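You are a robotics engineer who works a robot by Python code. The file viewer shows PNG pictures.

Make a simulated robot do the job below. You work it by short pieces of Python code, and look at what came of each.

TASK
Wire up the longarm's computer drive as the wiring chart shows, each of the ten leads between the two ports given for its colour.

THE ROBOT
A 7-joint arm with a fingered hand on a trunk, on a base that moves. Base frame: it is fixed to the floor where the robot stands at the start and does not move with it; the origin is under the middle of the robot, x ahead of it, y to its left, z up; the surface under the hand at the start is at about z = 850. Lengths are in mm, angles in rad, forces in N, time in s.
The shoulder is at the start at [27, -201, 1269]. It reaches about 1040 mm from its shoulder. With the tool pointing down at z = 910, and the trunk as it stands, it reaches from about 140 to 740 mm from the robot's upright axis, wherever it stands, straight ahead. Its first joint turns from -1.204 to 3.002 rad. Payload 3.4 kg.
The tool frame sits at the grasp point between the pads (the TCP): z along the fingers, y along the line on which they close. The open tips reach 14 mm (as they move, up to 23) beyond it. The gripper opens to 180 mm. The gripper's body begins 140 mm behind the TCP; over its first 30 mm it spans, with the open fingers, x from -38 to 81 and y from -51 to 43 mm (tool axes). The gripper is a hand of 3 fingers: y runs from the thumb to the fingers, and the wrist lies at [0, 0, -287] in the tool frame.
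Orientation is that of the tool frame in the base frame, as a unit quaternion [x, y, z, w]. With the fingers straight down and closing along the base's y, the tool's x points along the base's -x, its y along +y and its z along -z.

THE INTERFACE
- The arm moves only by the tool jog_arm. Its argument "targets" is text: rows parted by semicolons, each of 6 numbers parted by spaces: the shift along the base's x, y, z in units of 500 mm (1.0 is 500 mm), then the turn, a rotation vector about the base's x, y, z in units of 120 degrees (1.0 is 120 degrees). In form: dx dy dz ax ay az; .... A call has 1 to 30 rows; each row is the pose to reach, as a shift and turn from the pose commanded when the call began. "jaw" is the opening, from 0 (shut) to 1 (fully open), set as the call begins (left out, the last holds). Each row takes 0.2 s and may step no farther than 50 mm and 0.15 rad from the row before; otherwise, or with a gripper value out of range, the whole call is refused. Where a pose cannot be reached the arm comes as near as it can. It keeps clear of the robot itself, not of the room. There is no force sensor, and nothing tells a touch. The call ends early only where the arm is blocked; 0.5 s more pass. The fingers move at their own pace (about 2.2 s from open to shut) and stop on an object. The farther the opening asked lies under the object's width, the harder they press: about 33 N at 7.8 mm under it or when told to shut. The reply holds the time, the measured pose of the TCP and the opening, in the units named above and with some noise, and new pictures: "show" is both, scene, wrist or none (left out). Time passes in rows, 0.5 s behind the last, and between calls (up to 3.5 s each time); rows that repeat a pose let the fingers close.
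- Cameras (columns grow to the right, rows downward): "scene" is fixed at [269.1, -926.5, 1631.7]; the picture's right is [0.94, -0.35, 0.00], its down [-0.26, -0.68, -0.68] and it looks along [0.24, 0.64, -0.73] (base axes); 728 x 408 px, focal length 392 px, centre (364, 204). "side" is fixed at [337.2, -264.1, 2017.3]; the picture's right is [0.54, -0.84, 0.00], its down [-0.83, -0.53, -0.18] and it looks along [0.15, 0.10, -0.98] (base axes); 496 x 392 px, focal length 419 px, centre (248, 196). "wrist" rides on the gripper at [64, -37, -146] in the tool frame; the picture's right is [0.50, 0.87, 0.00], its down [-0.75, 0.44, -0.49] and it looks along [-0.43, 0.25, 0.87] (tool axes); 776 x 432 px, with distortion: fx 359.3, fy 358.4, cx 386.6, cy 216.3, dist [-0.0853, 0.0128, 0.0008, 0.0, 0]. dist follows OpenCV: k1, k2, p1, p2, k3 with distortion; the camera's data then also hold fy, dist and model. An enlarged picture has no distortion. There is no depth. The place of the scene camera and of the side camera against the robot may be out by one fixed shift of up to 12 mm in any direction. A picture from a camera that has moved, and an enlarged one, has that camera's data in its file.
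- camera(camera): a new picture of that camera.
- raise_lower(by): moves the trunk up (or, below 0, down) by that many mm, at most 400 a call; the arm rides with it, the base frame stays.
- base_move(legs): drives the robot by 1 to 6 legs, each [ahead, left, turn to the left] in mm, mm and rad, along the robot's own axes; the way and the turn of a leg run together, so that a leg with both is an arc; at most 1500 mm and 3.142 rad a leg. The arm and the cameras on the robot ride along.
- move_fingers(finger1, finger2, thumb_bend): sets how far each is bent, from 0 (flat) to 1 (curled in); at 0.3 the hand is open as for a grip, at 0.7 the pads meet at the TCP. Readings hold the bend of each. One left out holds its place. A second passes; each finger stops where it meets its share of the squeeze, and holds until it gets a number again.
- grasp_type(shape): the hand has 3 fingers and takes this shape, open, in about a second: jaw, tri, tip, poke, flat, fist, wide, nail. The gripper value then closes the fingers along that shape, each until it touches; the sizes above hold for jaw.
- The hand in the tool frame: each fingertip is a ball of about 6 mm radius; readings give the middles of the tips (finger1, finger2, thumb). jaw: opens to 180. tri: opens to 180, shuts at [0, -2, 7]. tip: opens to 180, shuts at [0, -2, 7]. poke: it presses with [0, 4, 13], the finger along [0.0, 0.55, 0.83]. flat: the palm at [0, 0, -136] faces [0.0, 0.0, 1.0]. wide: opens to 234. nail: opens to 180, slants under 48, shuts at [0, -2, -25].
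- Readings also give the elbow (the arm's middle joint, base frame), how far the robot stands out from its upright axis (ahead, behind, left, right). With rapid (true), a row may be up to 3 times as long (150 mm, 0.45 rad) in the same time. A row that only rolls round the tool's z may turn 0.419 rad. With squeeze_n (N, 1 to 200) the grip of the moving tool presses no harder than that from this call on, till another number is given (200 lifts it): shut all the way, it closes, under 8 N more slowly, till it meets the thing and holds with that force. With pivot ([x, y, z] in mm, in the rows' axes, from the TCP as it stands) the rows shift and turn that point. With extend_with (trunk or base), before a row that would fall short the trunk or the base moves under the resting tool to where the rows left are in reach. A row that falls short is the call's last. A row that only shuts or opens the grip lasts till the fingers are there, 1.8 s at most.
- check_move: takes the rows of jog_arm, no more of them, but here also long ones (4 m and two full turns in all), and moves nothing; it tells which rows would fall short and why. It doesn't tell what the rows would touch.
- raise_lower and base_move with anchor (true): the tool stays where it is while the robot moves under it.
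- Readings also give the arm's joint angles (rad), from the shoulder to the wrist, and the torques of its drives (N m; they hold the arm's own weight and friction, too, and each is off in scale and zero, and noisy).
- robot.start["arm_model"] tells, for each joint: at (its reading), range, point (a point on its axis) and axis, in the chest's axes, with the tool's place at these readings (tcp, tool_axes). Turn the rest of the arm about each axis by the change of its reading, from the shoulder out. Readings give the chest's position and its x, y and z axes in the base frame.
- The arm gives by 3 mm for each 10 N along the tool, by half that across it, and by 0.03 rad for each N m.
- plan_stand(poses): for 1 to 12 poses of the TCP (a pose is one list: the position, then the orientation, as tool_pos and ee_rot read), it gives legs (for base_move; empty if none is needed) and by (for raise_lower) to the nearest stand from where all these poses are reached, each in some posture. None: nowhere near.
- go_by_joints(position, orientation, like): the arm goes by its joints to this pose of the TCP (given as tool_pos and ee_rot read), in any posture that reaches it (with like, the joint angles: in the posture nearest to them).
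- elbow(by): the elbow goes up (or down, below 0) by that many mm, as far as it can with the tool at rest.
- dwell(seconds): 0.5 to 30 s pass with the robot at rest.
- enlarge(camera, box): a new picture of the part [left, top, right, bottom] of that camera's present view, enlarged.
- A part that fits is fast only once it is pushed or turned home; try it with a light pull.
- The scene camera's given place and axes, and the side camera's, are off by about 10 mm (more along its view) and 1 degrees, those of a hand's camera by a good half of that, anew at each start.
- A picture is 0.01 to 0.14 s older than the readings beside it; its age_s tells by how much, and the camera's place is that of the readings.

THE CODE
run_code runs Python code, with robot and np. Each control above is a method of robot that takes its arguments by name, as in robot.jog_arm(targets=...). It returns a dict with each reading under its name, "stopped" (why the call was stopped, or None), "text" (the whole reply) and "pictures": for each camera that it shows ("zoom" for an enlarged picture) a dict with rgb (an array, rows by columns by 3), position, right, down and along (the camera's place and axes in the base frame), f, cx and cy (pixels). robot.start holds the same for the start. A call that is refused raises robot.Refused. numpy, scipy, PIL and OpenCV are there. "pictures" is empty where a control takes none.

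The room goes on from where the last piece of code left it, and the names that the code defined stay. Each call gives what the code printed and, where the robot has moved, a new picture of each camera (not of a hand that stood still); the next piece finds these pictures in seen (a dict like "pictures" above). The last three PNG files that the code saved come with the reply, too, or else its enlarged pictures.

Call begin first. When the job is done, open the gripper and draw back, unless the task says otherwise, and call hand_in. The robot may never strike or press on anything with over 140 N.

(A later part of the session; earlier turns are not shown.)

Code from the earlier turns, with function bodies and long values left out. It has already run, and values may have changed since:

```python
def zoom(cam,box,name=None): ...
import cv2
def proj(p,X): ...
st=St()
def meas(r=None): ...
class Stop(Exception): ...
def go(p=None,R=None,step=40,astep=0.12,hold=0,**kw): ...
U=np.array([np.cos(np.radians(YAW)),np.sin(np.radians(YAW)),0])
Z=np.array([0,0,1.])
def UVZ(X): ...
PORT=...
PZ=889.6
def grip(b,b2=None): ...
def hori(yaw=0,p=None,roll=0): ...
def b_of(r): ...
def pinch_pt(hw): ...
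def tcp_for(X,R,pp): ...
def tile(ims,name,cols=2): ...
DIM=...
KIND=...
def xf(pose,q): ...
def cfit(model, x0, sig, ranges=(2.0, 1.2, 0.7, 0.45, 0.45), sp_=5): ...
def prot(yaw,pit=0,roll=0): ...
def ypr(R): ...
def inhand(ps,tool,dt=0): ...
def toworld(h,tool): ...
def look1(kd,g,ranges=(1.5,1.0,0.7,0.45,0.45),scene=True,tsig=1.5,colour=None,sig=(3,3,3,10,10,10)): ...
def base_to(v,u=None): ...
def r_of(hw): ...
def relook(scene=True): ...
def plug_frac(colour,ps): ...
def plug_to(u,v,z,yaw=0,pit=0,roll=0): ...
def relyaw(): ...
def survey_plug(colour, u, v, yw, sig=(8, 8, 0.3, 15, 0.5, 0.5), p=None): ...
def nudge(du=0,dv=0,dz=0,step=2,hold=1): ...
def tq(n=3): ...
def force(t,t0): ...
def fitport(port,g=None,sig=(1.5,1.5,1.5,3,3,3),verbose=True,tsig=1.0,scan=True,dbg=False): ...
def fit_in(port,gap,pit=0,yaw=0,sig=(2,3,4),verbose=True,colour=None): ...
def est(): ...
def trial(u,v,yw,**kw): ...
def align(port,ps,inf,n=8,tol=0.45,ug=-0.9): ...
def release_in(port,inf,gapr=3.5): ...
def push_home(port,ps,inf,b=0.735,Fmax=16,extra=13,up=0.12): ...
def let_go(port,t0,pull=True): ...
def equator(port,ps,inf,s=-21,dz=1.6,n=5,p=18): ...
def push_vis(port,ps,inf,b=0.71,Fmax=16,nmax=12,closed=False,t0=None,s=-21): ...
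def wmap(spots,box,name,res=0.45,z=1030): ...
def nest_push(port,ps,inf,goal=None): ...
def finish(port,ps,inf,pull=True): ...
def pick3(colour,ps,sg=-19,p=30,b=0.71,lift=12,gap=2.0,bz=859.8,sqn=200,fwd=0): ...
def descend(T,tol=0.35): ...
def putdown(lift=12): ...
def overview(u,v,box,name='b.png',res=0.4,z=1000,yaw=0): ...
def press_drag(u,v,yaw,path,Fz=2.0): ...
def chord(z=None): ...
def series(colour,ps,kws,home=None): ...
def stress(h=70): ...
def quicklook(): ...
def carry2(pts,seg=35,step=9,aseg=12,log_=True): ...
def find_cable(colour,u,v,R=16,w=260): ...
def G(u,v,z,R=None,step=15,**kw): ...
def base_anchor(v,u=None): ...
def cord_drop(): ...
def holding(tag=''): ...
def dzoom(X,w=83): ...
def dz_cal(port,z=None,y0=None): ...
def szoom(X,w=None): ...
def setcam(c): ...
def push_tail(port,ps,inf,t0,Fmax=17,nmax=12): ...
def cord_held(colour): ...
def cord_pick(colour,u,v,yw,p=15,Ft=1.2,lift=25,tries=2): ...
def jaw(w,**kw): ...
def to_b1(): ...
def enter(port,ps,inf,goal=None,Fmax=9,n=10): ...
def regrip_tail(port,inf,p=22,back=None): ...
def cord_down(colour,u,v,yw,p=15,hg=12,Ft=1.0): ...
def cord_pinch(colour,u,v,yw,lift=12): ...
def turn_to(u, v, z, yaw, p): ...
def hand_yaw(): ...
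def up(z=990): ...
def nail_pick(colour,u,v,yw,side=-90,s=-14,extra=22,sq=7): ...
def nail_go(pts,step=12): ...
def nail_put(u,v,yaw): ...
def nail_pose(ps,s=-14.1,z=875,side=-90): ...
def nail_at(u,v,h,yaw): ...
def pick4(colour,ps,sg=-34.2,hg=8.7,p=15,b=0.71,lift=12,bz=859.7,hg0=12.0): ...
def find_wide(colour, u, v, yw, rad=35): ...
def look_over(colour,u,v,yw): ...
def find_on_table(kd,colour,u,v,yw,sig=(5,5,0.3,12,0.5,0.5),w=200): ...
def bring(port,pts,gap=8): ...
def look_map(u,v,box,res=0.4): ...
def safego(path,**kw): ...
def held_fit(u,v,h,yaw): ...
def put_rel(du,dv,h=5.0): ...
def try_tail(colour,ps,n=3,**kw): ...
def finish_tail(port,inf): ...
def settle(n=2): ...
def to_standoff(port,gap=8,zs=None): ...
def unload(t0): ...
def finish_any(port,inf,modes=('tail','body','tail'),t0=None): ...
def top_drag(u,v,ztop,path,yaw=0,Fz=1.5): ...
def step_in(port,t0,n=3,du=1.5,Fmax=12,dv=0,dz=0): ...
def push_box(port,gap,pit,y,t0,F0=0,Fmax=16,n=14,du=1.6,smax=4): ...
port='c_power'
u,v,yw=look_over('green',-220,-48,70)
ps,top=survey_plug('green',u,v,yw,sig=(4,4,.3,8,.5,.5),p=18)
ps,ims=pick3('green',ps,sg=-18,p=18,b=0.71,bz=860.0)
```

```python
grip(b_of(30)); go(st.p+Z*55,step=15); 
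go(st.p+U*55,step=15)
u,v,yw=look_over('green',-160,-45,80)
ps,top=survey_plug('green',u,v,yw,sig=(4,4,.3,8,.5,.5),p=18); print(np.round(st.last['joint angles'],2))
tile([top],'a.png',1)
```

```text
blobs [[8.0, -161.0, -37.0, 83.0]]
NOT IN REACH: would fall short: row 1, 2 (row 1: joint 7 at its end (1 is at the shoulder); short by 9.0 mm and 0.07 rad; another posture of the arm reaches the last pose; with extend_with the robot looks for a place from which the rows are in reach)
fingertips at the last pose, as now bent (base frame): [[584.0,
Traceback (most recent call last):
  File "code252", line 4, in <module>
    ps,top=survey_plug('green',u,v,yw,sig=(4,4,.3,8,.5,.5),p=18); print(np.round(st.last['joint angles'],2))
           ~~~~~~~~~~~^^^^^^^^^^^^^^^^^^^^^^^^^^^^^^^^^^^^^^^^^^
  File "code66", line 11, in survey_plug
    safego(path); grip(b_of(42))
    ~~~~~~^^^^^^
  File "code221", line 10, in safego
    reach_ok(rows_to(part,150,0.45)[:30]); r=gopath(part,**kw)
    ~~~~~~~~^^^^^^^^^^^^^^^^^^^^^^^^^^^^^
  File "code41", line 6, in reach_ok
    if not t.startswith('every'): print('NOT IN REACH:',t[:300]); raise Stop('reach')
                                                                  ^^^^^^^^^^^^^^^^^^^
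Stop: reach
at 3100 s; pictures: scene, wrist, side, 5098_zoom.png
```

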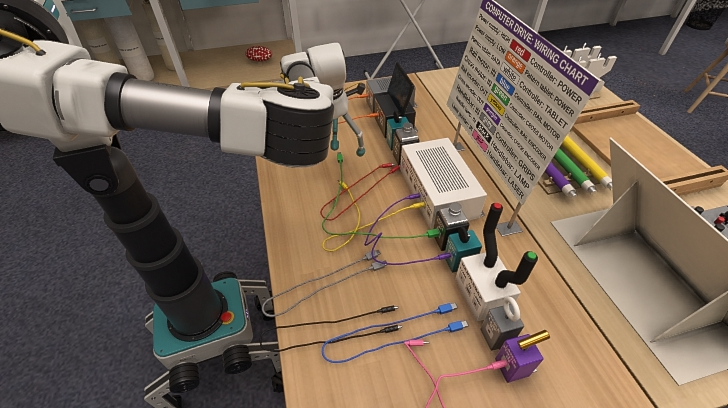

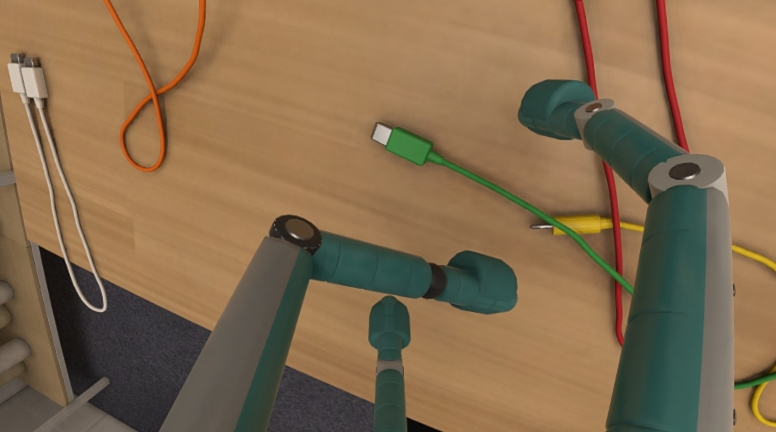

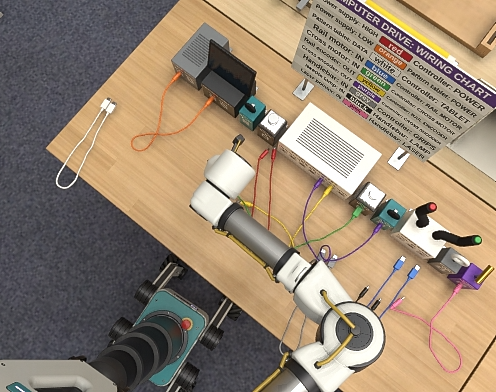

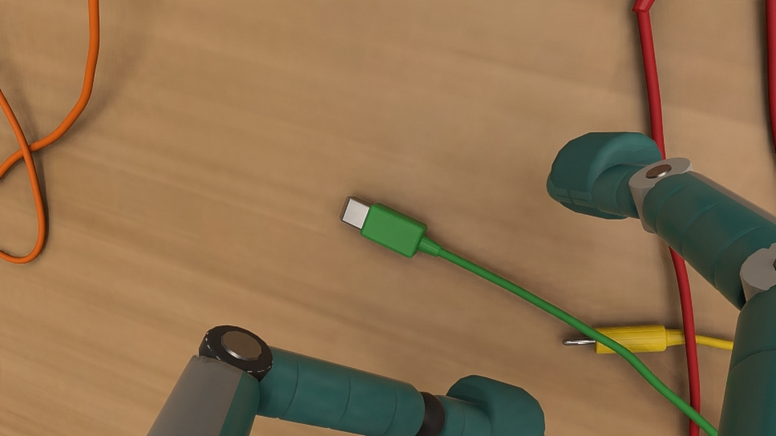

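```python
up(975); base_to(-300,-684); st.kb=None
turn_to(-170,-60,960,70,18)
ps,top=survey_plug('green',u,v,yw,sig=(8,8,.3,8,.5,.5),p=18); print(np.round(st.last['joint angles'],2))
ps,ims=pick3('green',ps,sg=-13.5,p=18,b=0.71,bz=859.8)
tile(st.dbg+ims,'a.png',2)
```

```text
base None [-25.2, -223.1, -0.0] (array([-684.15, -292.48]), -0.0) tool [-147.66 -165.98  972.7 ]
green at [-160.8  -35.9  856.5] yaw 81.8 inl 0.85 score 542
  blocked area left/right mm2 [0.0, 0.0]
[ 1.46  0.12 -1.94  1.55  1.4  -0.88 -3.  ]
green at [-159.2  -37.   856.2] yaw 82.1 inl 0.78 score 490
err [-0.4  0.  -0.3] rise 0.0 closed [[15.7, -5.7, 8.9], [-1.6, 12.2, 7.3]] lifted [[-7.9, -6.2, 2.0], [-4.9, 4.9, 7.0]]
at 3123 s; pictures: scene, wrist, side, a.png
```

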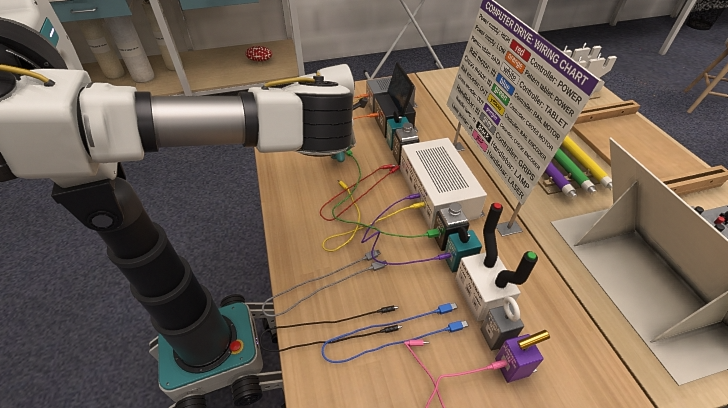

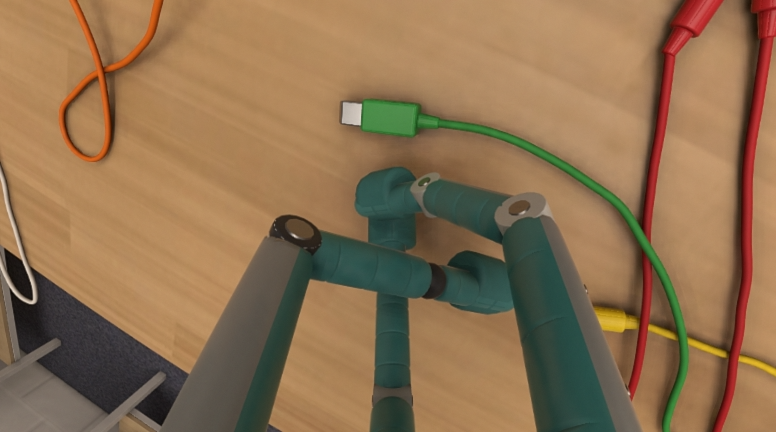

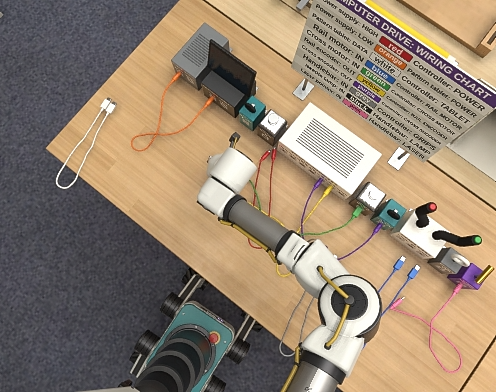

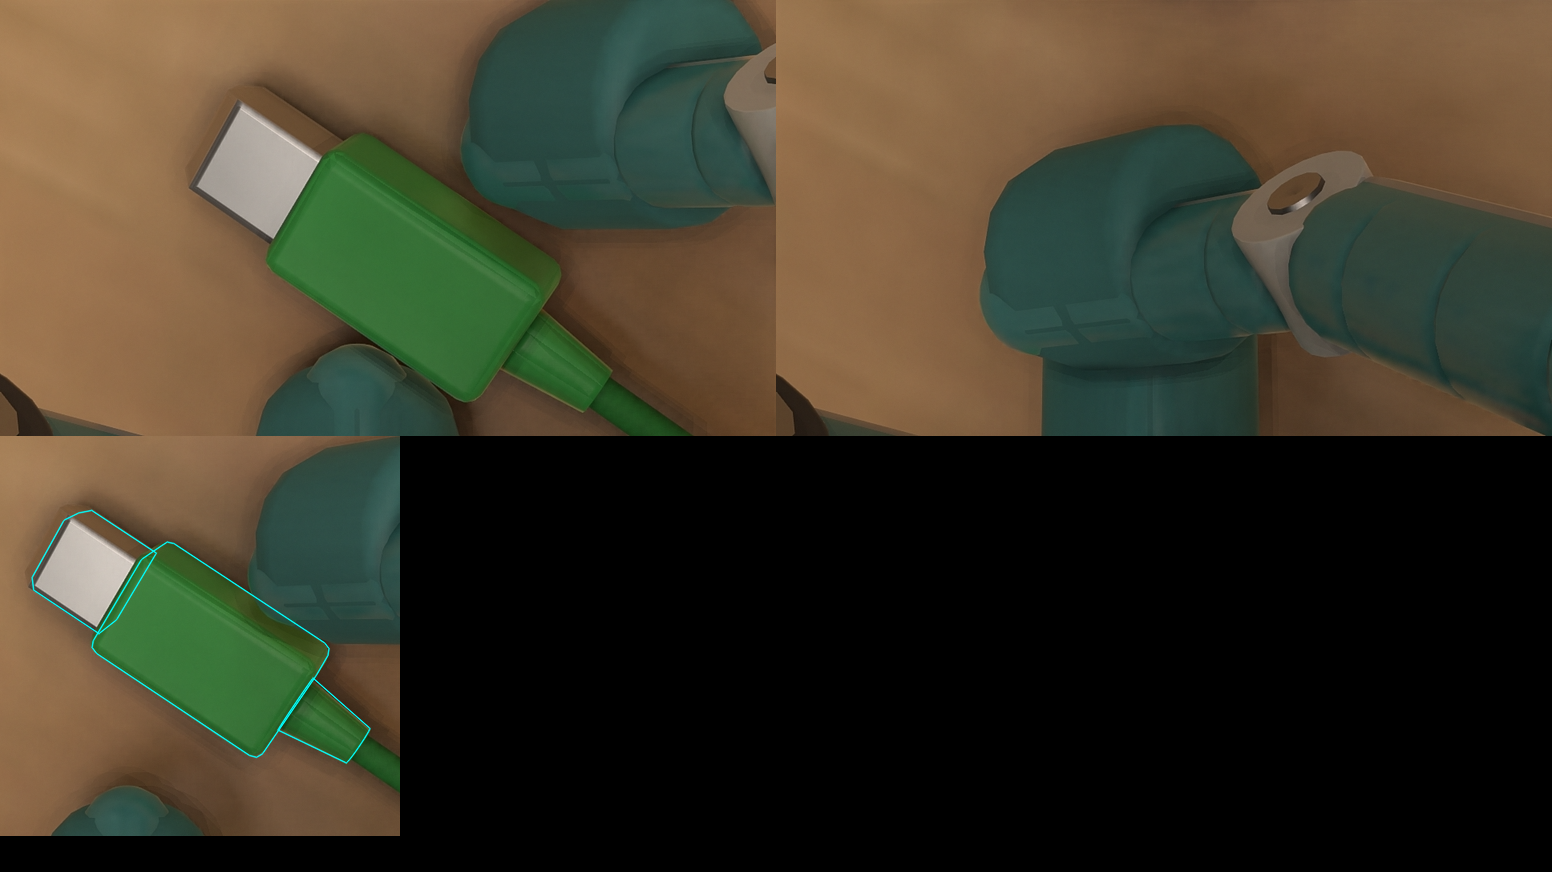

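```python
grip(b_of(30)); go(st.p+Z*65,step=15); turn_to(-150,-70,950,60,18)
u,v,yw=look_over('green',-125,-50,105); print(u,v,yw)
up(); base_to(-150,-700); st.kb=None
ok=nail_pick('green',u,v,yw,side=-90,s=-14)
tile(st.dbg,'a.png',3)
```

```text
blobs [[38.0, -138.0, -15.0, 108.0]]
-138.05420782767388 -14.643286024266166 107.99317978750612
base None [-28.6, -85.4, -0.007] (array([-701.21, -155.8 ]), -0.007) tool [-159.15   43.81  992.6 ]
green at [-136.2  -14.7  856.2] yaw 107.9 inl 0.76 score 460
nail down 856.8 [-0.3  1.  -1.6] shut [[10.9, 8.2, -25.9], [-9.6, 8.0, -25.6], [0.1, -17.0, -25.9]] lifted [[11.0, 6.4, -26.6], [-10.7, 7.7, -25.7], [0.1, -17.0, -25.9]] 20.0
at 3158 s; pictures: scene, wrist, side
```

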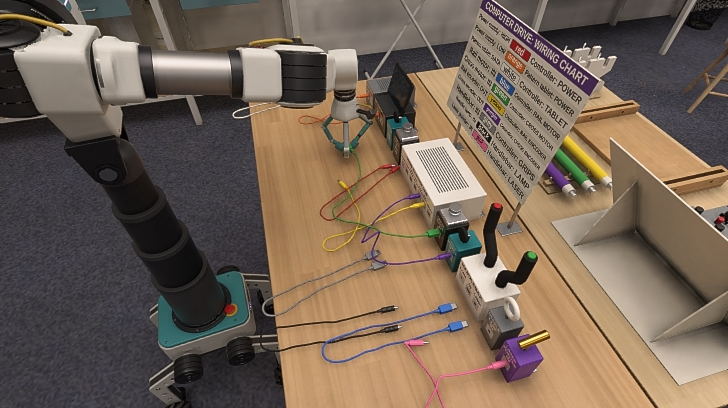

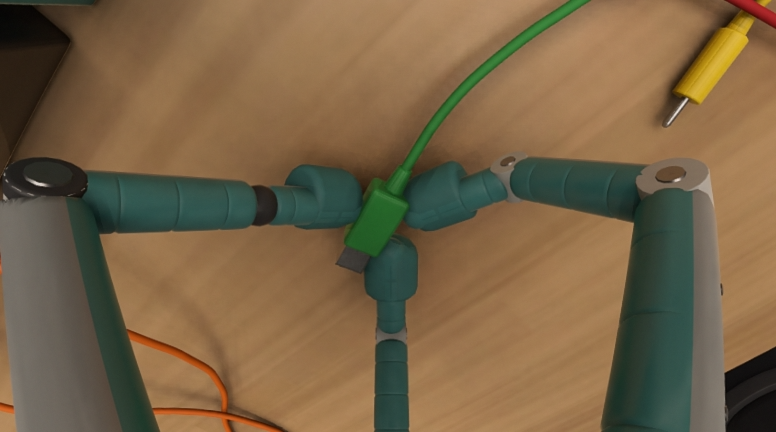

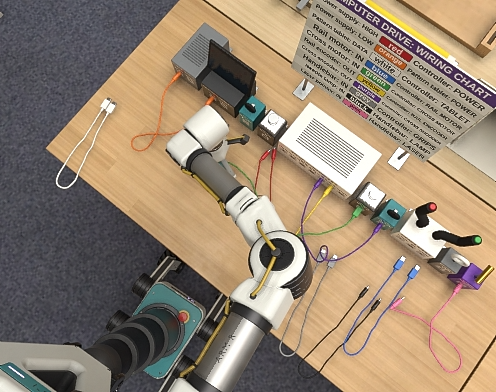

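```python
nail_go([(-135,-40,60,95),(-120,-110,75,60),(-100,-180,65,25),(-90,-238,30,0)])
a=zoom('wrist',[200,60,580,330])
nail_put(-90,-238,0)
b=robot.camera(camera='wrist')['pictures']['wrist']
up(); to_b1(); turn_to(-110,-238,960,0,18)
u,v,yw=look_over('green',-90,-238,0); print(u,v,yw)
tile([a,b],'a.png',2)
```

```text
[-103. -221.  860.] 20.0 [ 1.42  0.52 -1.94  1.6   1.42 -1.12 -0.36]
[[37.5, 22.5, 7.5], [-36.6, 22.2, 7.8], [-0.2, 52.4, -38.0]]
blobs [[5.0, -91.0, -231.0, 6.0]]
-90.88462299907775 -231.44858907612664 6.498124420275679
at 3184 s; pictures: scene, wrist, side, a.png
```

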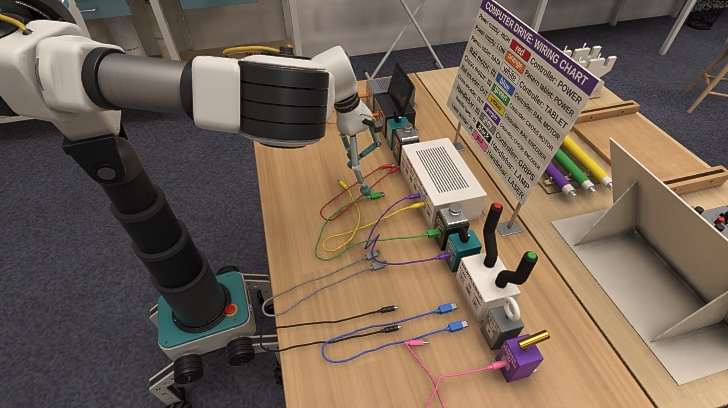

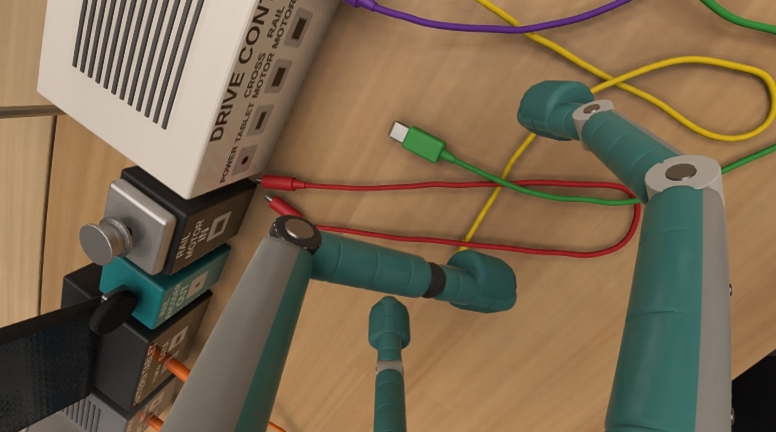

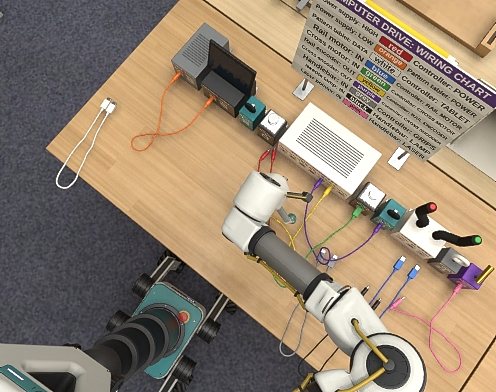

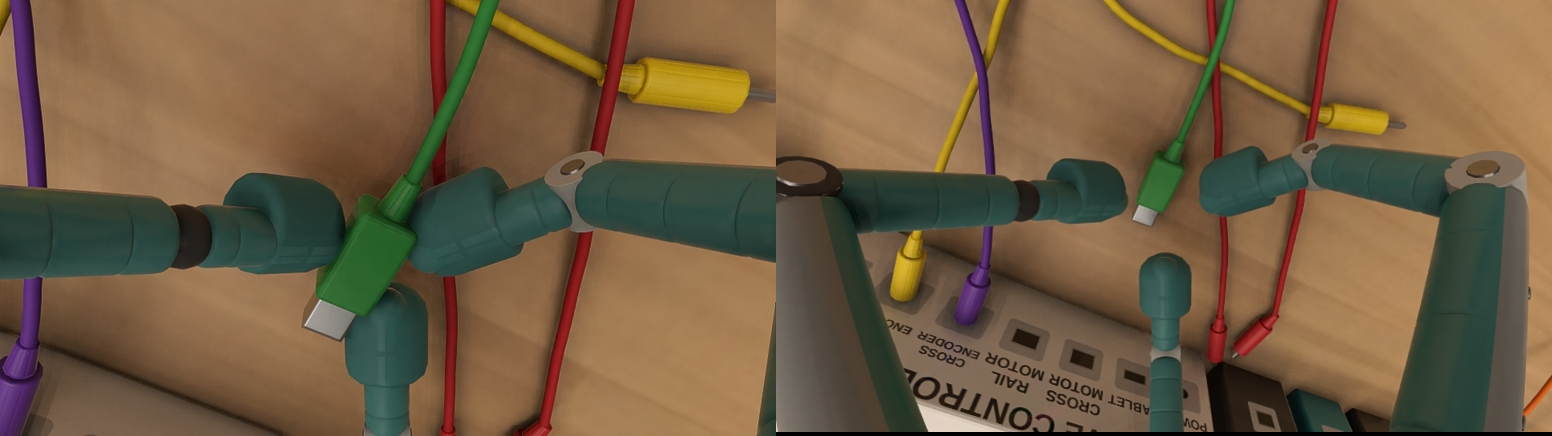

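```python
def box_down(colour,ps,sg=-15.5,p=18,bz=859.8,gap=2.5):
    kd=KIND[colour];d=DIM[kd];pp=pinch_pt(d['hw']);yw=ypr(ps[1])[0];R=hori(yw,p)
    X=xf(ps,[sg,0,0]);X[2]=bz
    grip(b_of(r_of(d['hw'])+gap+5))
    go(tcp_for(X+Z*22,R,pp),R,step=15); e=(est()-st.p)*[1,1,0]
    for h in (17,14): go(tcp_for(X+Z*h,R,pp)-e,step=3)
    ps,im0=find_on_table(kd,colour,*UVZ(ps[0])[:2],yw,(1.5,1.5,.3,4,.5,.5)); ps=(ps[0]+(est()-meas()[0])*[1,1,0],ps[1])
    X=xf(ps,[sg,0,0]);X[2]=bz; yw=ypr(ps[1])[0]; R=hori(yw,p); T=tcp_for(X,R,pp)
    go(st.p+(T+Z*11-est()),R,step=5); grip(b_of(r_of(d['hw'])+gap))
    for h in (8,5.5,3.2):
        e=T+Z*h-est(); go(st.p+e*[.7,.7,1],step=2)
    t0=tq(4)
    for att in range(3):
        descend(T,tol=0.3); F=force(tq(4),t0)
        if F[2]>-0.9: break
        T=T*[1,1,0]+Z*(est()[2]+0.35*-F[2]+0.5); go(st.p+Z*3.2,step=2); print('  touched',F.round(1))
    st.colour=colour
    for k in range(3):
        ps,im=find_on_table(kd,colour,*UVZ(ps[0])[:2],yw,(1,1,.3,3,.5,.5),w=170); tool=meas()
        b=[ps[1].inv().apply(tool[0]+tool[1].apply(f)-ps[0]) for f in st.last['fingertips'][:2]]; m=np.mean(b,0); dy=ypr(ps[1])[0]-yw
        print('  balls',np.round(b,1).tolist(),'mid',m.round(1),'dyaw %.1f'%dy,'bz %.1f'%(est()+R.apply(pp))[2])
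        if abs(m[1])<0.7: break
        go(st.p-ps[1].apply([0,m[1]*0.8,0]),step=1,hold=1)
    st.pk=ps; st.dbg=[im]
    return ps
def box_close(rs):
    for r in rs:
        grip(b_of(r)); f=st.last['fingertips'][:2]; print('  r',r,f)
        if abs(f[0][1]-f[1][1])>4: return False
    return True
ps,top=survey_plug('green',u,v,yw,sig=(4,4,.3,8,.5,.5),p=18)
ps=box_down('green',ps)
box_close([14,12,10]); st.dbg.append(zoom('wrist',[300,135,480,236]))
tile(st.dbg,'a.png',2)
```

```text
green at [ -91.  -231.7  856.5] yaw 5.2 inl 0.78 score 516
  blocked area left/right mm2 [1.5, 0.0]
green at [ -91.3 -233.1  856.9] yaw 5.4 inl 0.78 score 491
green at [ -90.7 -231.7  856.7] yaw 5.2 inl 0.71 score 480
  balls [[-18.1, -17.6, 1.4], [-18.2, 16.7, 1.4]] mid [-18.2  -0.5   1.4] dyaw -0.2 bz 859.8
  r 14 [[13.9, 8.4, 8.2], [-14.3, 8.2, 7.9]]
  r 12 [[12.1, 6.8, 7.3], [-11.9, 6.4, 6.7]]
  r 10 [[11.2, 5.0, 7.9], [-12.4, 5.4, 8.6]]
at 3200 s; pictures: scene, wrist, side, a.png
```

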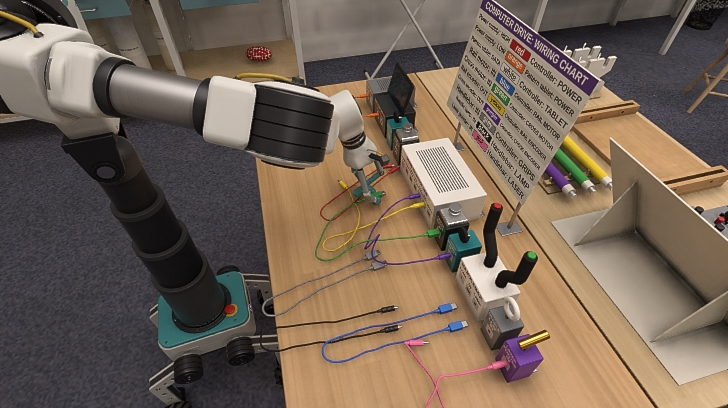

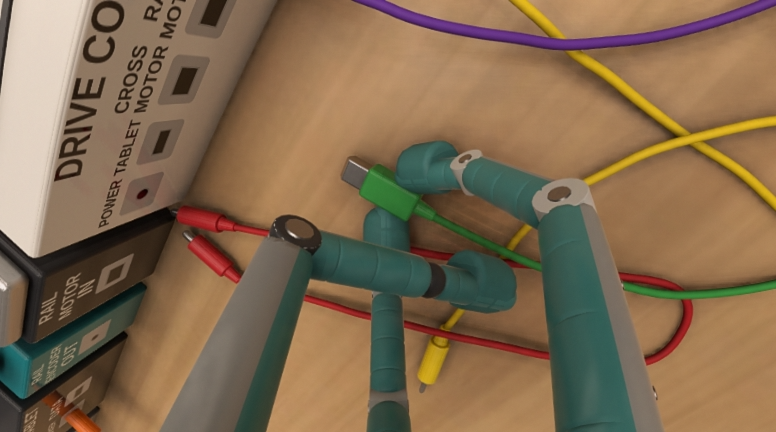

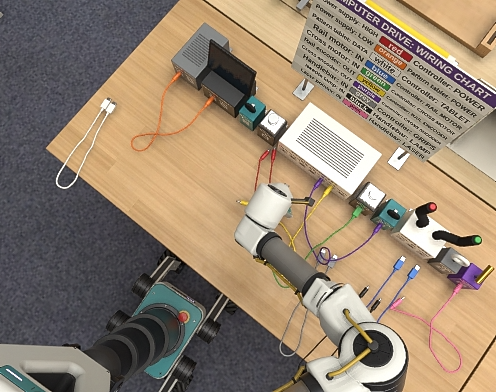

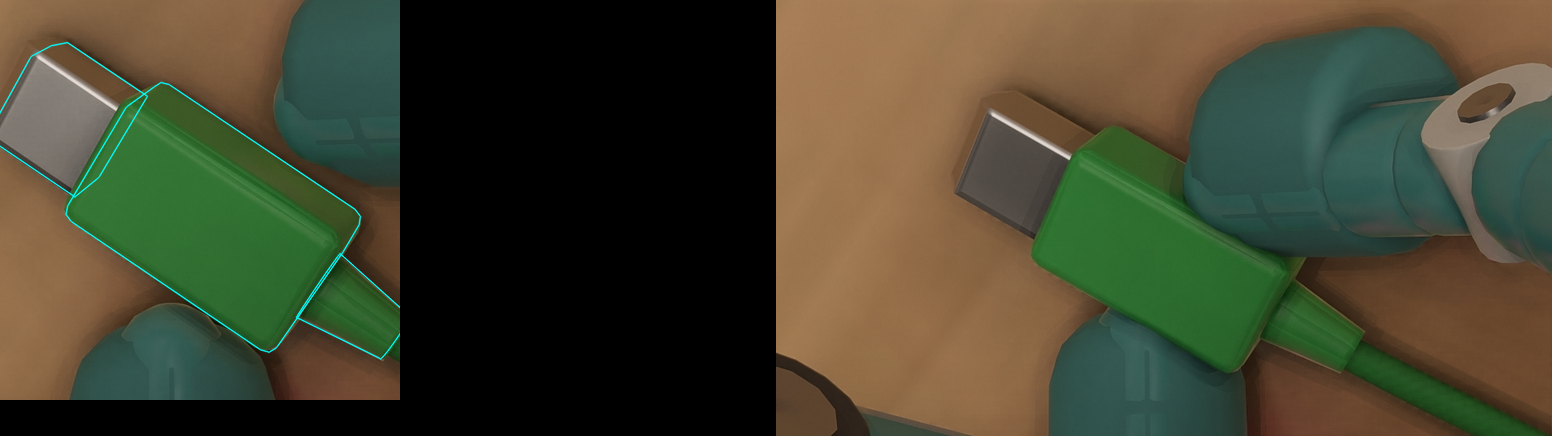

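```python
def box_lift(colour,lift=12):
    kd=KIND[colour]; go(st.p+Z*lift,step=8); f2=st.last['fingertips'][:2]; yw=ypr(st.pk[1])[0]
    g=(meas()[0]+meas()[1].apply(np.mean(f2,0))-Z*1.5+prot(yw).apply([15.5,0,0]),prot(yw))
    st.dbg.append(zoom('wrist',[300,135,480,236]))
    if plug_frac(colour,g)<0.4: print('not in the hand',f2); return None,[]
    ps,inf,im=look1(kd,g,colour=colour,tsig=1.0,scene=st.usescene); fr=plug_frac(colour,ps)
    st.H=inhand(ps,meas(),inf['dt']); st.frac=fr; print('frac %.2f relyaw %.1f'%(fr,relyaw()),f2)
    return ps,[im]
box_close([8.5])
ps,ims=box_lift('green')
tile(st.dbg[-1:]+ims,'a.png',2)
```

```text
r 8.5 [[12.8, 4.9, 9.8], [-9.6, 1.9, 7.1]]
plug [ -84.3 -236.2  869.6] ypr [ 1.1 -1.9 10.5] inl 0.73 balls [-15.6 -11.3   1.9] [-15.3  11.4   0.9]
frac 0.90 relyaw -4.3 [[12.8, 4.9, 9.8], [-9.6, 1.9, 7.1]]
at 3202 s; pictures: scene, wrist, side, a.png
```

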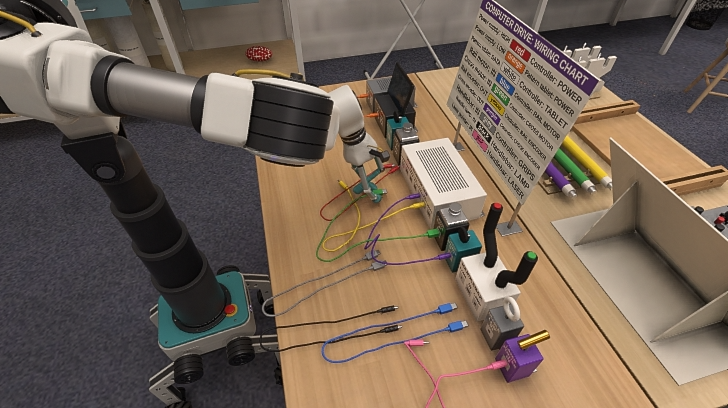

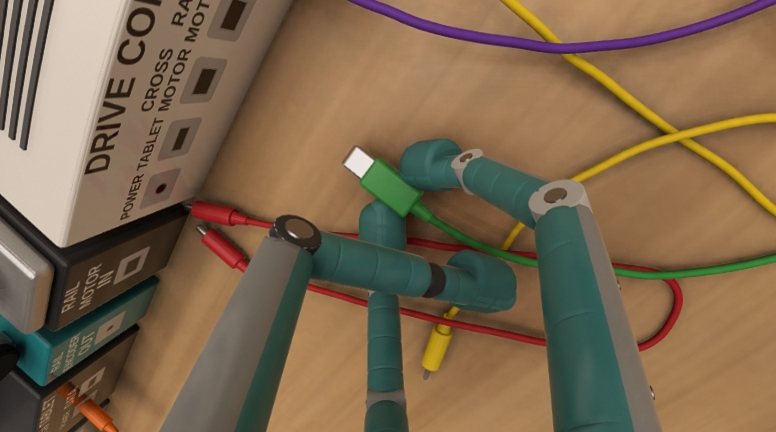

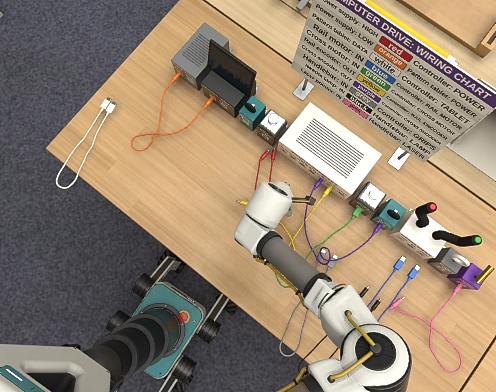

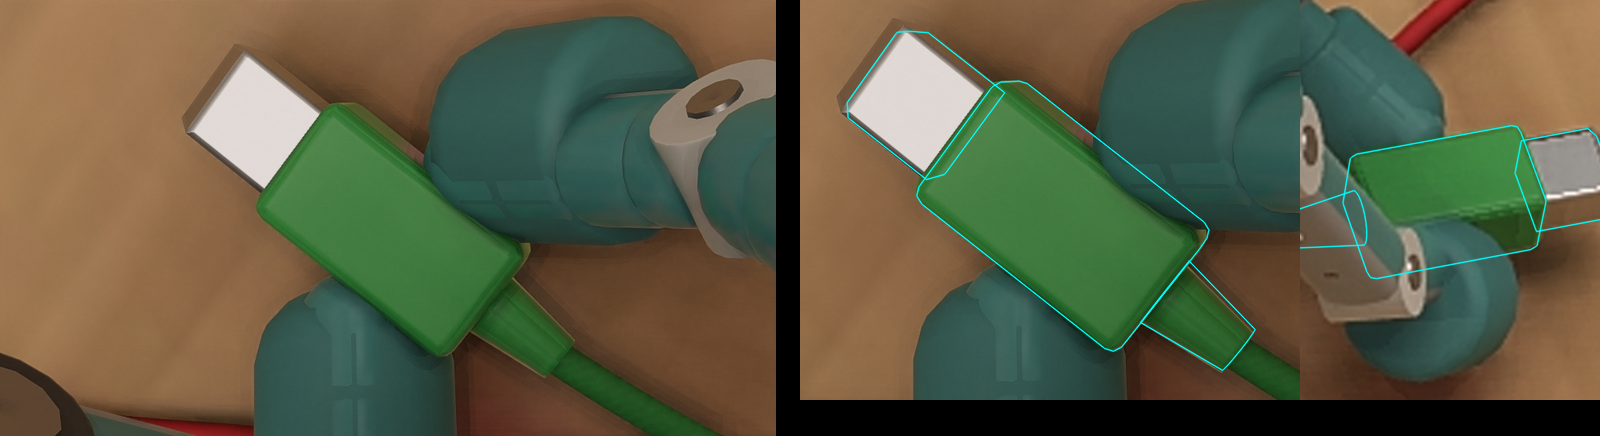

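```python
port='c_crossmot'
go(st.p+Z*16,step=8); ps,im=relook(); ps,im=relook()
p_,R_=plug_to(-60,PORT[port],PZ,0); go(st.p+p_-est(),R_,step=6,astep=0.04,hold=2)
ps,im2=relook(); tile([im,im2],'a.png',1)
```

```text
plug [ -84.4 -235.1  885.2] ypr [ 0.6 -0.7 18.7] inl 0.70 balls [-15.6 -11.5   4.3] [-15.5  10.8   0.2]
plug [ -84.3 -234.7  884.7] ypr [ 0.   0.1 12.8] inl 0.70 balls [-15.6 -11.7   4.3] [-15.7  11.    2.4]
plug [ -59.8 -225.6  889.8] ypr [-0.  -0.3 -3.5] inl 0.69 balls [-15.6 -11.7   3.5] [-15.7  11.    2.9]
at 3205 s; pictures: scene, wrist, side, a.png
```

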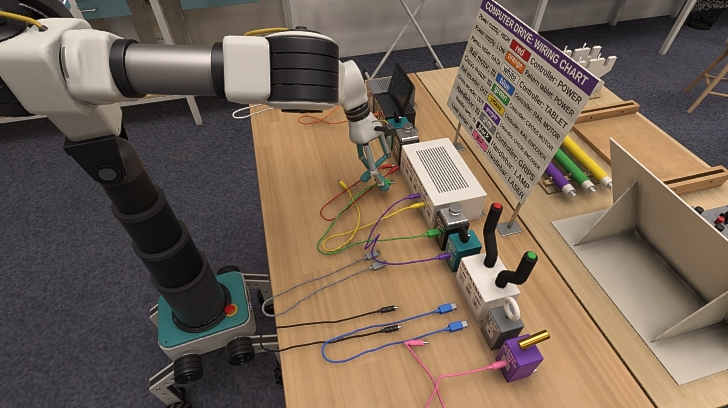

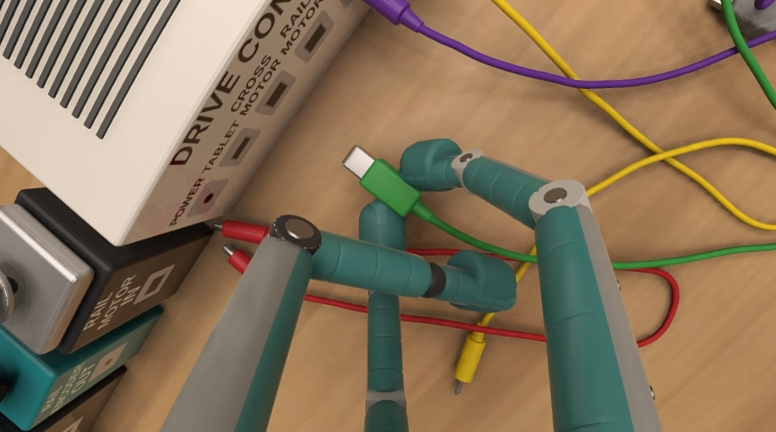

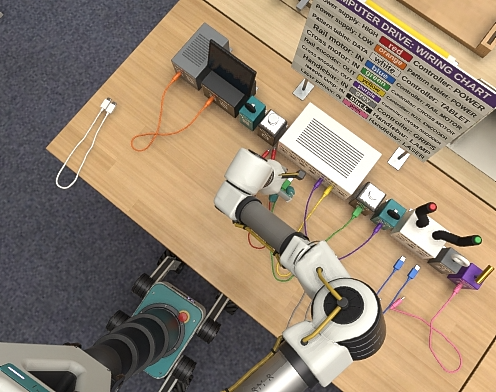

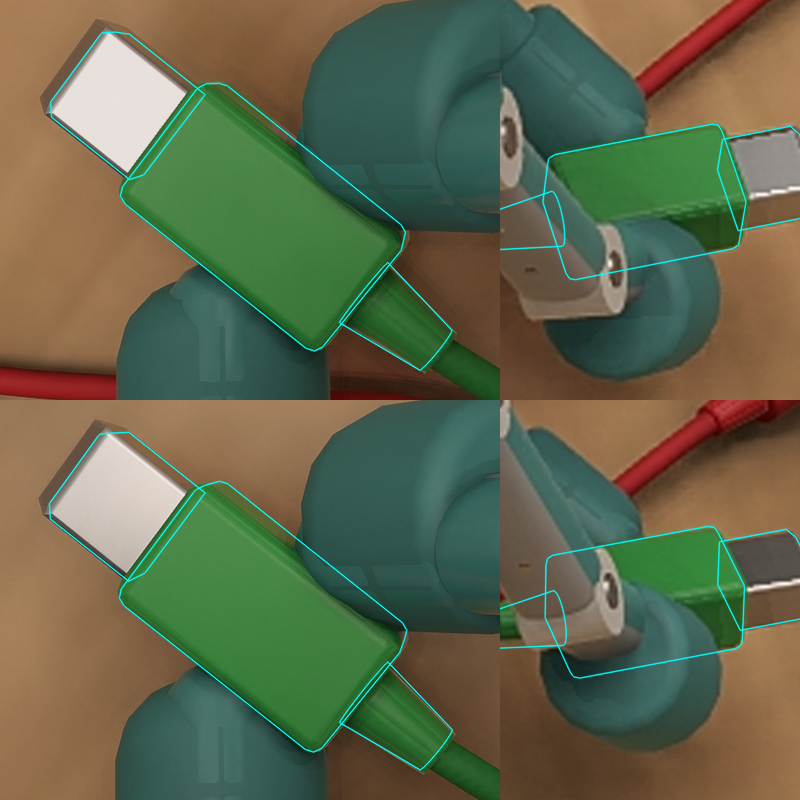

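```python
if '_cfit0' not in globals(): _cfit0=cfit
def cfit(model,x0,sig,ranges=(2.0,1.2,0.7,0.45,0.45),sp_=5):
    def m2(x):
        o=model(x); ex=[]
        for p,pts,use,colr in o:
            if len(pts)==3 and len(pts[0])==72:
                ex.append((p,[pts[0][[13,16,25,28,37,40,49,52]]],(0,),False))
                if 1 in use: ex.append((p,[pts[1][[1,4,13,16]]],(0,),False))
        return list(o)+ex
    return _cfit0(m2,x0,sig,ranges,sp_)
def overlay(p,ptsl,crop=None,scale=1):
    im=cv2.resize(p['rgb'],None,fx=scale,fy=scale,interpolation=cv2.INTER_CUBIC) if scale!=1 else p['rgb'].copy()
    ex=[ptsl[0][[13,16,25,28,37,40,49,52]],ptsl[1][[1,4,13,16]]] if len(ptsl)>2 and len(ptsl[0])==72 else []
    for i,q in enumerate(list(ptsl)+ex):
        u=(proj(p,q)+.5)*scale-.5;cv2.polylines(im,[(cv2.convexHull(u.astype(np.float32))*16).astype(np.int32)],True,(0,255,255) if i<len(ptsl) else (255,0,255),1,cv2.LINE_AA,4)
    if crop:
        c=((proj(p,np.vstack(ptsl)).min(0)+proj(p,np.vstack(ptsl)).max(0))/2*scale).astype(int);w,h=crop
        im=np.pad(im,((h,h),(w,w),(0,0)));c=c.clip(0,[im.shape[1]-2*w,im.shape[0]-2*h])
        im=im[c[1]+h//2:c[1]+h//2+h,c[0]+w//2:c[0]+w//2+w]
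    return im
o=[]
for k in range(3): ps,im=relook(); o.append(im)
tile(o[-2:],'a.png',1)
```

```text
plug [ -60.  -228.   891.7] ypr [ 0.7 -1.8  0.4] inl 0.62 balls [-15.8 -10.7  -1.3] [-15.5  11.9  -3.4]
plug [ -60.3 -228.7  892.4] ypr [ 0.8 -2.4  0.3] inl 0.64 balls [-15.7 -10.7  -1.7] [-15.3  12.   -3.8]
plug [ -60.2 -228.7  892.4] ypr [ 0.8 -2.1  0.4] inl 0.64 balls [-15.7 -10.7  -1.5] [-15.4  12.   -3.7]
at 3205 s; pictures: a.png
```

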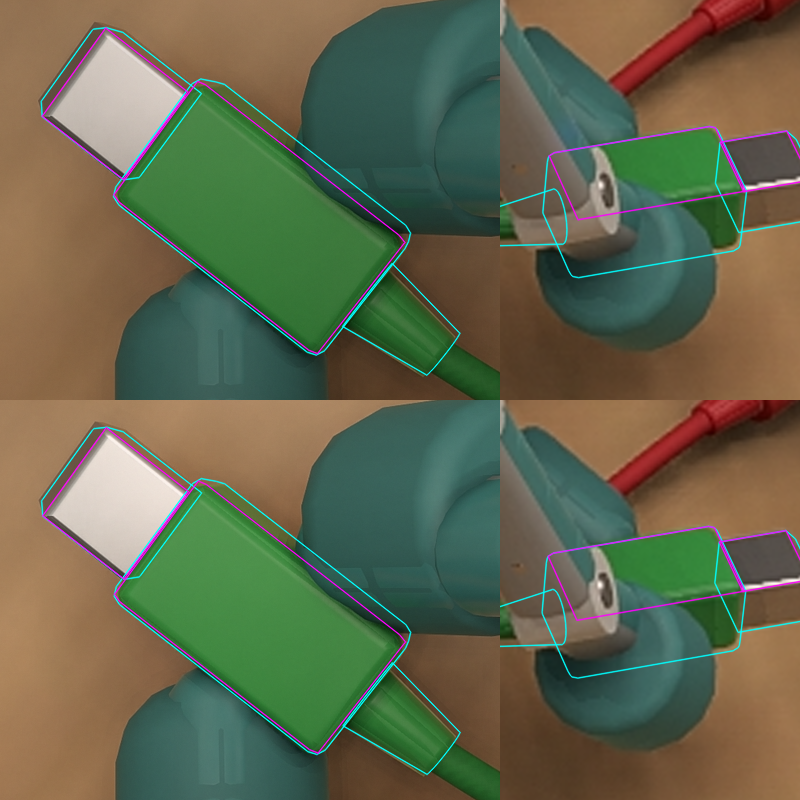

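```python
def cfit(model,x0,sig,ranges=(2.0,1.2,0.7,0.45,0.45),sp_=5):
    def m2(x):
        o=model(x); ex=[]
        for p,pts,use,colr in o:
            if len(pts)==3 and len(pts[0])==72 and np.linalg.norm(p['position']-pts[0][0])>400 and st.cam=='scene':
                ex.append((p,[pts[0][[13,16,25,28,37,40,49,52]]],(0,),False))
                if 1 in use: ex.append((p,[pts[1][[1,4,13,16]]],(0,),False))
        return list(o)+ex
    return _cfit0(m2,x0,sig,ranges,sp_)
o=[]
for k in range(3): ps,im=relook(); o.append(im)
tile(o[-1:],'a.png',1)
```

```text
plug [ -59.5 -226.5  890.3] ypr [ 0.2 -1.7  5.1] inl 0.71 balls [-15.6 -11.5   4.3] [-15.5  10.9   0.3]
plug [ -59.5 -226.4  890. ] ypr [ 0.5 -2.9 -2.5] inl 0.71 balls [-15.6 -11.3   2.1] [-15.4  11.4   1.1]
plug [ -59.4 -226.1  889.8] ypr [ 0.4 -2.4 -3.2] inl 0.66 balls [-15.8 -11.6   2.9] [-15.6  11.2   2.1]
at 3205 s; pictures: a.png
```

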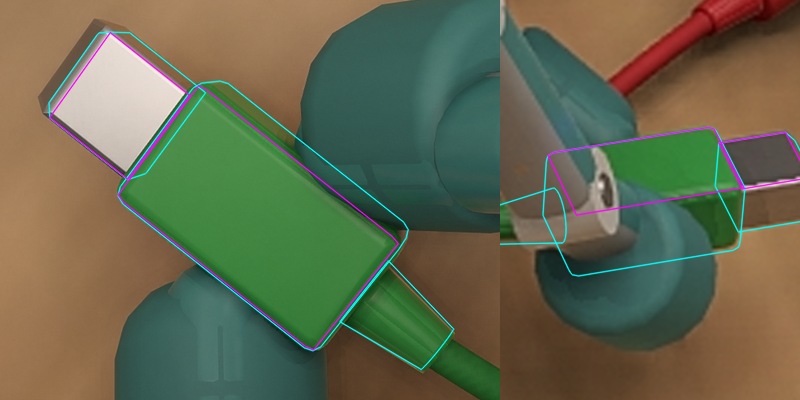

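```python
ps=(ps[0],prot(0.4,-2.3,1.5)); st.H=inhand(ps,meas(),toworld(st.H,meas())[0]*0+(ps[0]-toworld(st.H,meas())[0]))
ps,inf,im=to_standoff(port,gap=9); ps,inf,ims=align(port,ps,inf,ug=-1.8)
tile([im]+ims[-1:],'a.png',1)
```

```text
tip [-7.9 -1.2 -0.6] root [-19.8  -1.2  -0.3] ypr [ 0.2 -1.8  1.5] inl 0.73 ncc 0.81 dt [ 0.8 -0.6 -0.2] [0.  0.2] balls [-16.1 -11.6   4.1] [-15.8  10.9   0.7]
tip [-4.9  0.1 -0.6] root [-16.8   0.1  -0.4] ypr [ 0.2 -1.3  1.5] inl 0.70 ncc 0.81 dt [ 0.9 -0.1  0. ] [0.  0.2] balls [-16.2 -11.6   4.3] [-15.9  10.9   0.8]
tip [-3.5  0.8 -0.1] root [-15.4   0.8  -0.1] ypr [ 0.   0.1 -0.4] inl 0.69 ncc 0.79 dt [ 1.9  1.3 -0.2] [0.  0.2] balls [-16.9 -11.6   4.3] [-16.6  10.9   1.1]
tip [-3.1 -0.4  0. ] root [-15.   -0.4  -0.1] ypr [-0.2  0.6  0.4] inl 0.68 ncc 0.81 dt [1.1 0.2 0.2] [0.1 0.2] balls [-16.2 -11.6   4.8] [-16.   10.9   1.3]
tip [-2.2 -0.4 -0.4] root [-14.1  -0.4  -0.5] ypr [-0.   0.8 -0.1] inl 0.68 ncc 0.78 dt [ 1.1  0.4 -0.2] [0.1 0.2] balls [-17.  -11.6   4.7] [-16.7  10.9   1.4]
tip [-1.7 -0.1  0.1] root [-13.5  -0.1  -0.2] ypr [-0.1  1.7  0.2] inl 0.66 ncc 0.80 dt [ 1.2 -0.8  0. ] [0.1 0.2] balls [-17.1 -11.6   5.2] [-16.8  10.9   1.7]
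at 3211 s; pictures: scene, wrist, side, a.png
```

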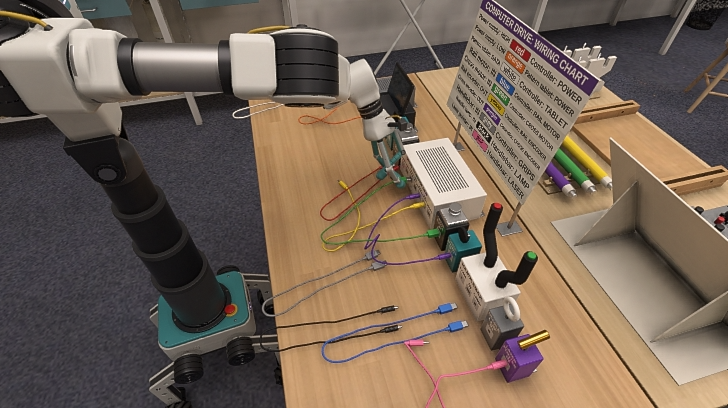

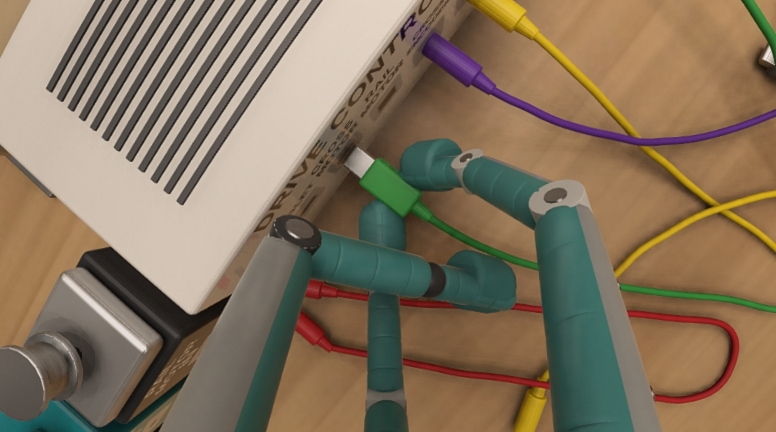

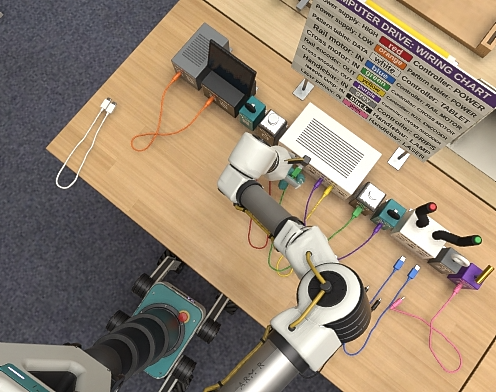

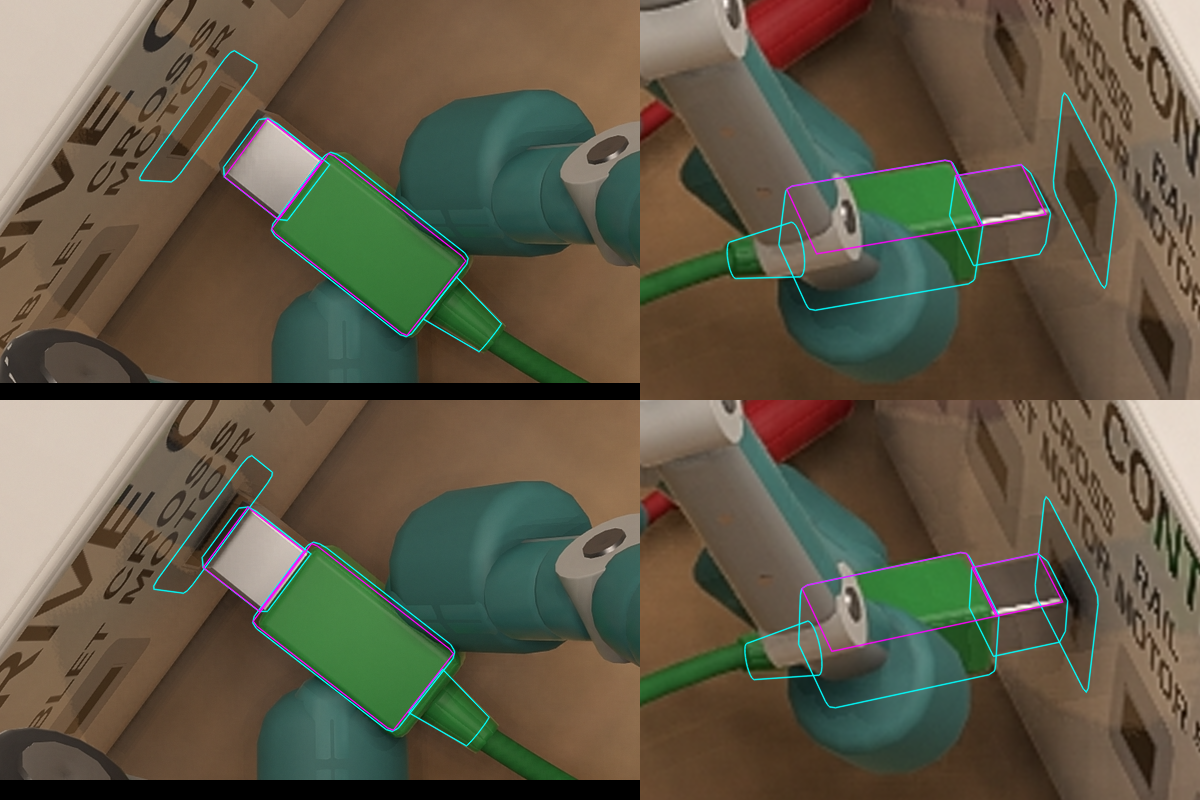

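```python
def enter_box(port,inf,goal=4.5,Fmax=9,n=10):
    d=DIM[KIND[st.colour]]; t0=tq(3); st.t0=t0; ims=[]
    for k in range(6):
        t=inf['tip']
        if t[0]>1.6: break
        c=0.5 if t[0]<0.3 else 0; nudge(1.4,-c*t[1],-c*t[2],step=1); F=force(tq(2),t0)
        ps,inf,im=fitport(port,sig=(1.5,.7,.7,2,2,2)); print('     F',F.round(1),st.last['fingertips'][:2]); ims.append(im); st.inf=inf
        if (F[0]>4 and inf['tip'][0]<0.3) or F[0]>7: tile(ims[-2:],'a.png',1); raise Stop('not entering')
    gap=d['ml']-inf['tip'][0]; y,pit,_=ypr(ps[1]); s0=None
    for k in range(n):
        L=gap+16; nudge(1.5,np.clip(L*np.radians(y)*0.6,-.8,.8),np.clip(L*np.radians(pit)*0.5,-.6,.6)-0.05,step=1); F=force(tq(2),t0); f=st.last['fingertips'][:2]
        ps,inf,im=fit_in(port,gap-0.8,pit,y,sig=(1.5,2,3)); ims.append(im); print('     F',F.round(1),f); st.inf=inf
        gap,pit,y=inf['gap'],inf['pit'],inf['yaw']; sb=np.mean([q[0] for q in inf['balls']]); s0=s0 or sb
        if F[0]>Fmax or abs(pit)>7 or abs(y)>6 or d['ml']-gap>goal or sb>s0+3.5: break
    return ps,inf,ims,t0
ps,inf,ims,t0=enter_box(port,inf)
tile(ims[-2:],'a.png',1)
```

```text
tip [-1.2  0.1  0.2] root [-13.    0.1  -0. ] ypr [-0.3  0.9  0.6] inl 0.68 ncc 0.80 dt [ 1.6 -0.4  0.5] [0.1 0.2] balls [-16.1 -11.6   5.1] [-15.9  10.9   1.5]
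     F [ 0.2 -0.  -0.4] [[12.8, 4.9, 9.8], [-9.6, 1.9, 7.1]]
tip [ 0.3  0.4 -0.4] root [-11.5   0.4  -0.6] ypr [-0.3  0.9  0.8] inl 0.71 ncc 0.80 dt [ 1.2 -0.3  1.3] [0.1 0.2] balls [-16.1 -11.6   4.7] [-15.9  10.8   1. ]
     F [ 1.4 -0.4 -1.3] [[12.8, 4.9, 9.8], [-9.6, 1.9, 7.1]]
tip [0.8 0.6 0.1] root [-11.1   0.9  -0.2] ypr [-1.7  1.5  0.2] inl 0.65 ncc 0.79 dt [ 1.2 -1.4  0. ] [0.1 0.1] balls [-15.3 -11.7   4.9] [-16.   10.9   1.9]
     F [ 1.2 -0.4 -1.1] [[12.8, 4.9, 9.8], [-9.6, 2.0, 6.6]]
tip [-0.1  0.3  0.8] root [-11.9   0.1   0. ] ypr [ 1.2  3.8 -7.3] inl 0.53 ncc 0.79 dt [0.2 0.1 0.3] [0.  0.1] balls [-14.1 -11.2   5.7] [-16.5  12.4   0.5]
     F [ 2.1 -0.1 -0. ] [[12.0, 5.3, 8.0], [-12.2, 6.2, 8.8]]
tip [-0.1  0.5  0.5] root [-11.9  -0.4  -0.1] ypr [  4.1   2.6 -12.4] inl 0.52 ncc 0.81 dt [-0.  -0.3  0.3] [0.1 0.2] balls [-14.5 -11.9   4.7] [-17.   12.    0.8]
     F [ 3.3  1.8 -0.8] [[12.8, 4.7, 7.8], [-11.4, 7.3, 9.0]]
tip [ 0.   0.5 -0.6] root [-11.8  -0.5  -0.8] ypr [  5.1   1.1 -16.2] inl 0.57 ncc 0.79 dt [ 0.5 -0.   0.3] [0.1 0.2] balls [-14.7 -12.3   3. ] [-16.4  10.9   1.9]
     F [ 5.3  2.3 -1.6] [[13.3, 5.5, 8.3], [-9.9, 7.5, 8.4]]
Traceback (most recent call last):
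  File "code263", line 16, in <module>
    ps,inf,ims,t0=enter_box(port,inf)
                  ~~~~~~~~~^^^^^^^^^^
  File "code263", line 8, in enter_box
    if (F[0]>4 and inf['tip'][0]<0.3) or F[0]>7: tile(ims[-2:],'a.png',1); raise Stop('not entering')
                                                                           ^^^^^^^^^^^^^^^^^^^^^^^^^^
Stop: not entering
at 3219 s; pictures: scene, wrist, side, a.png
```

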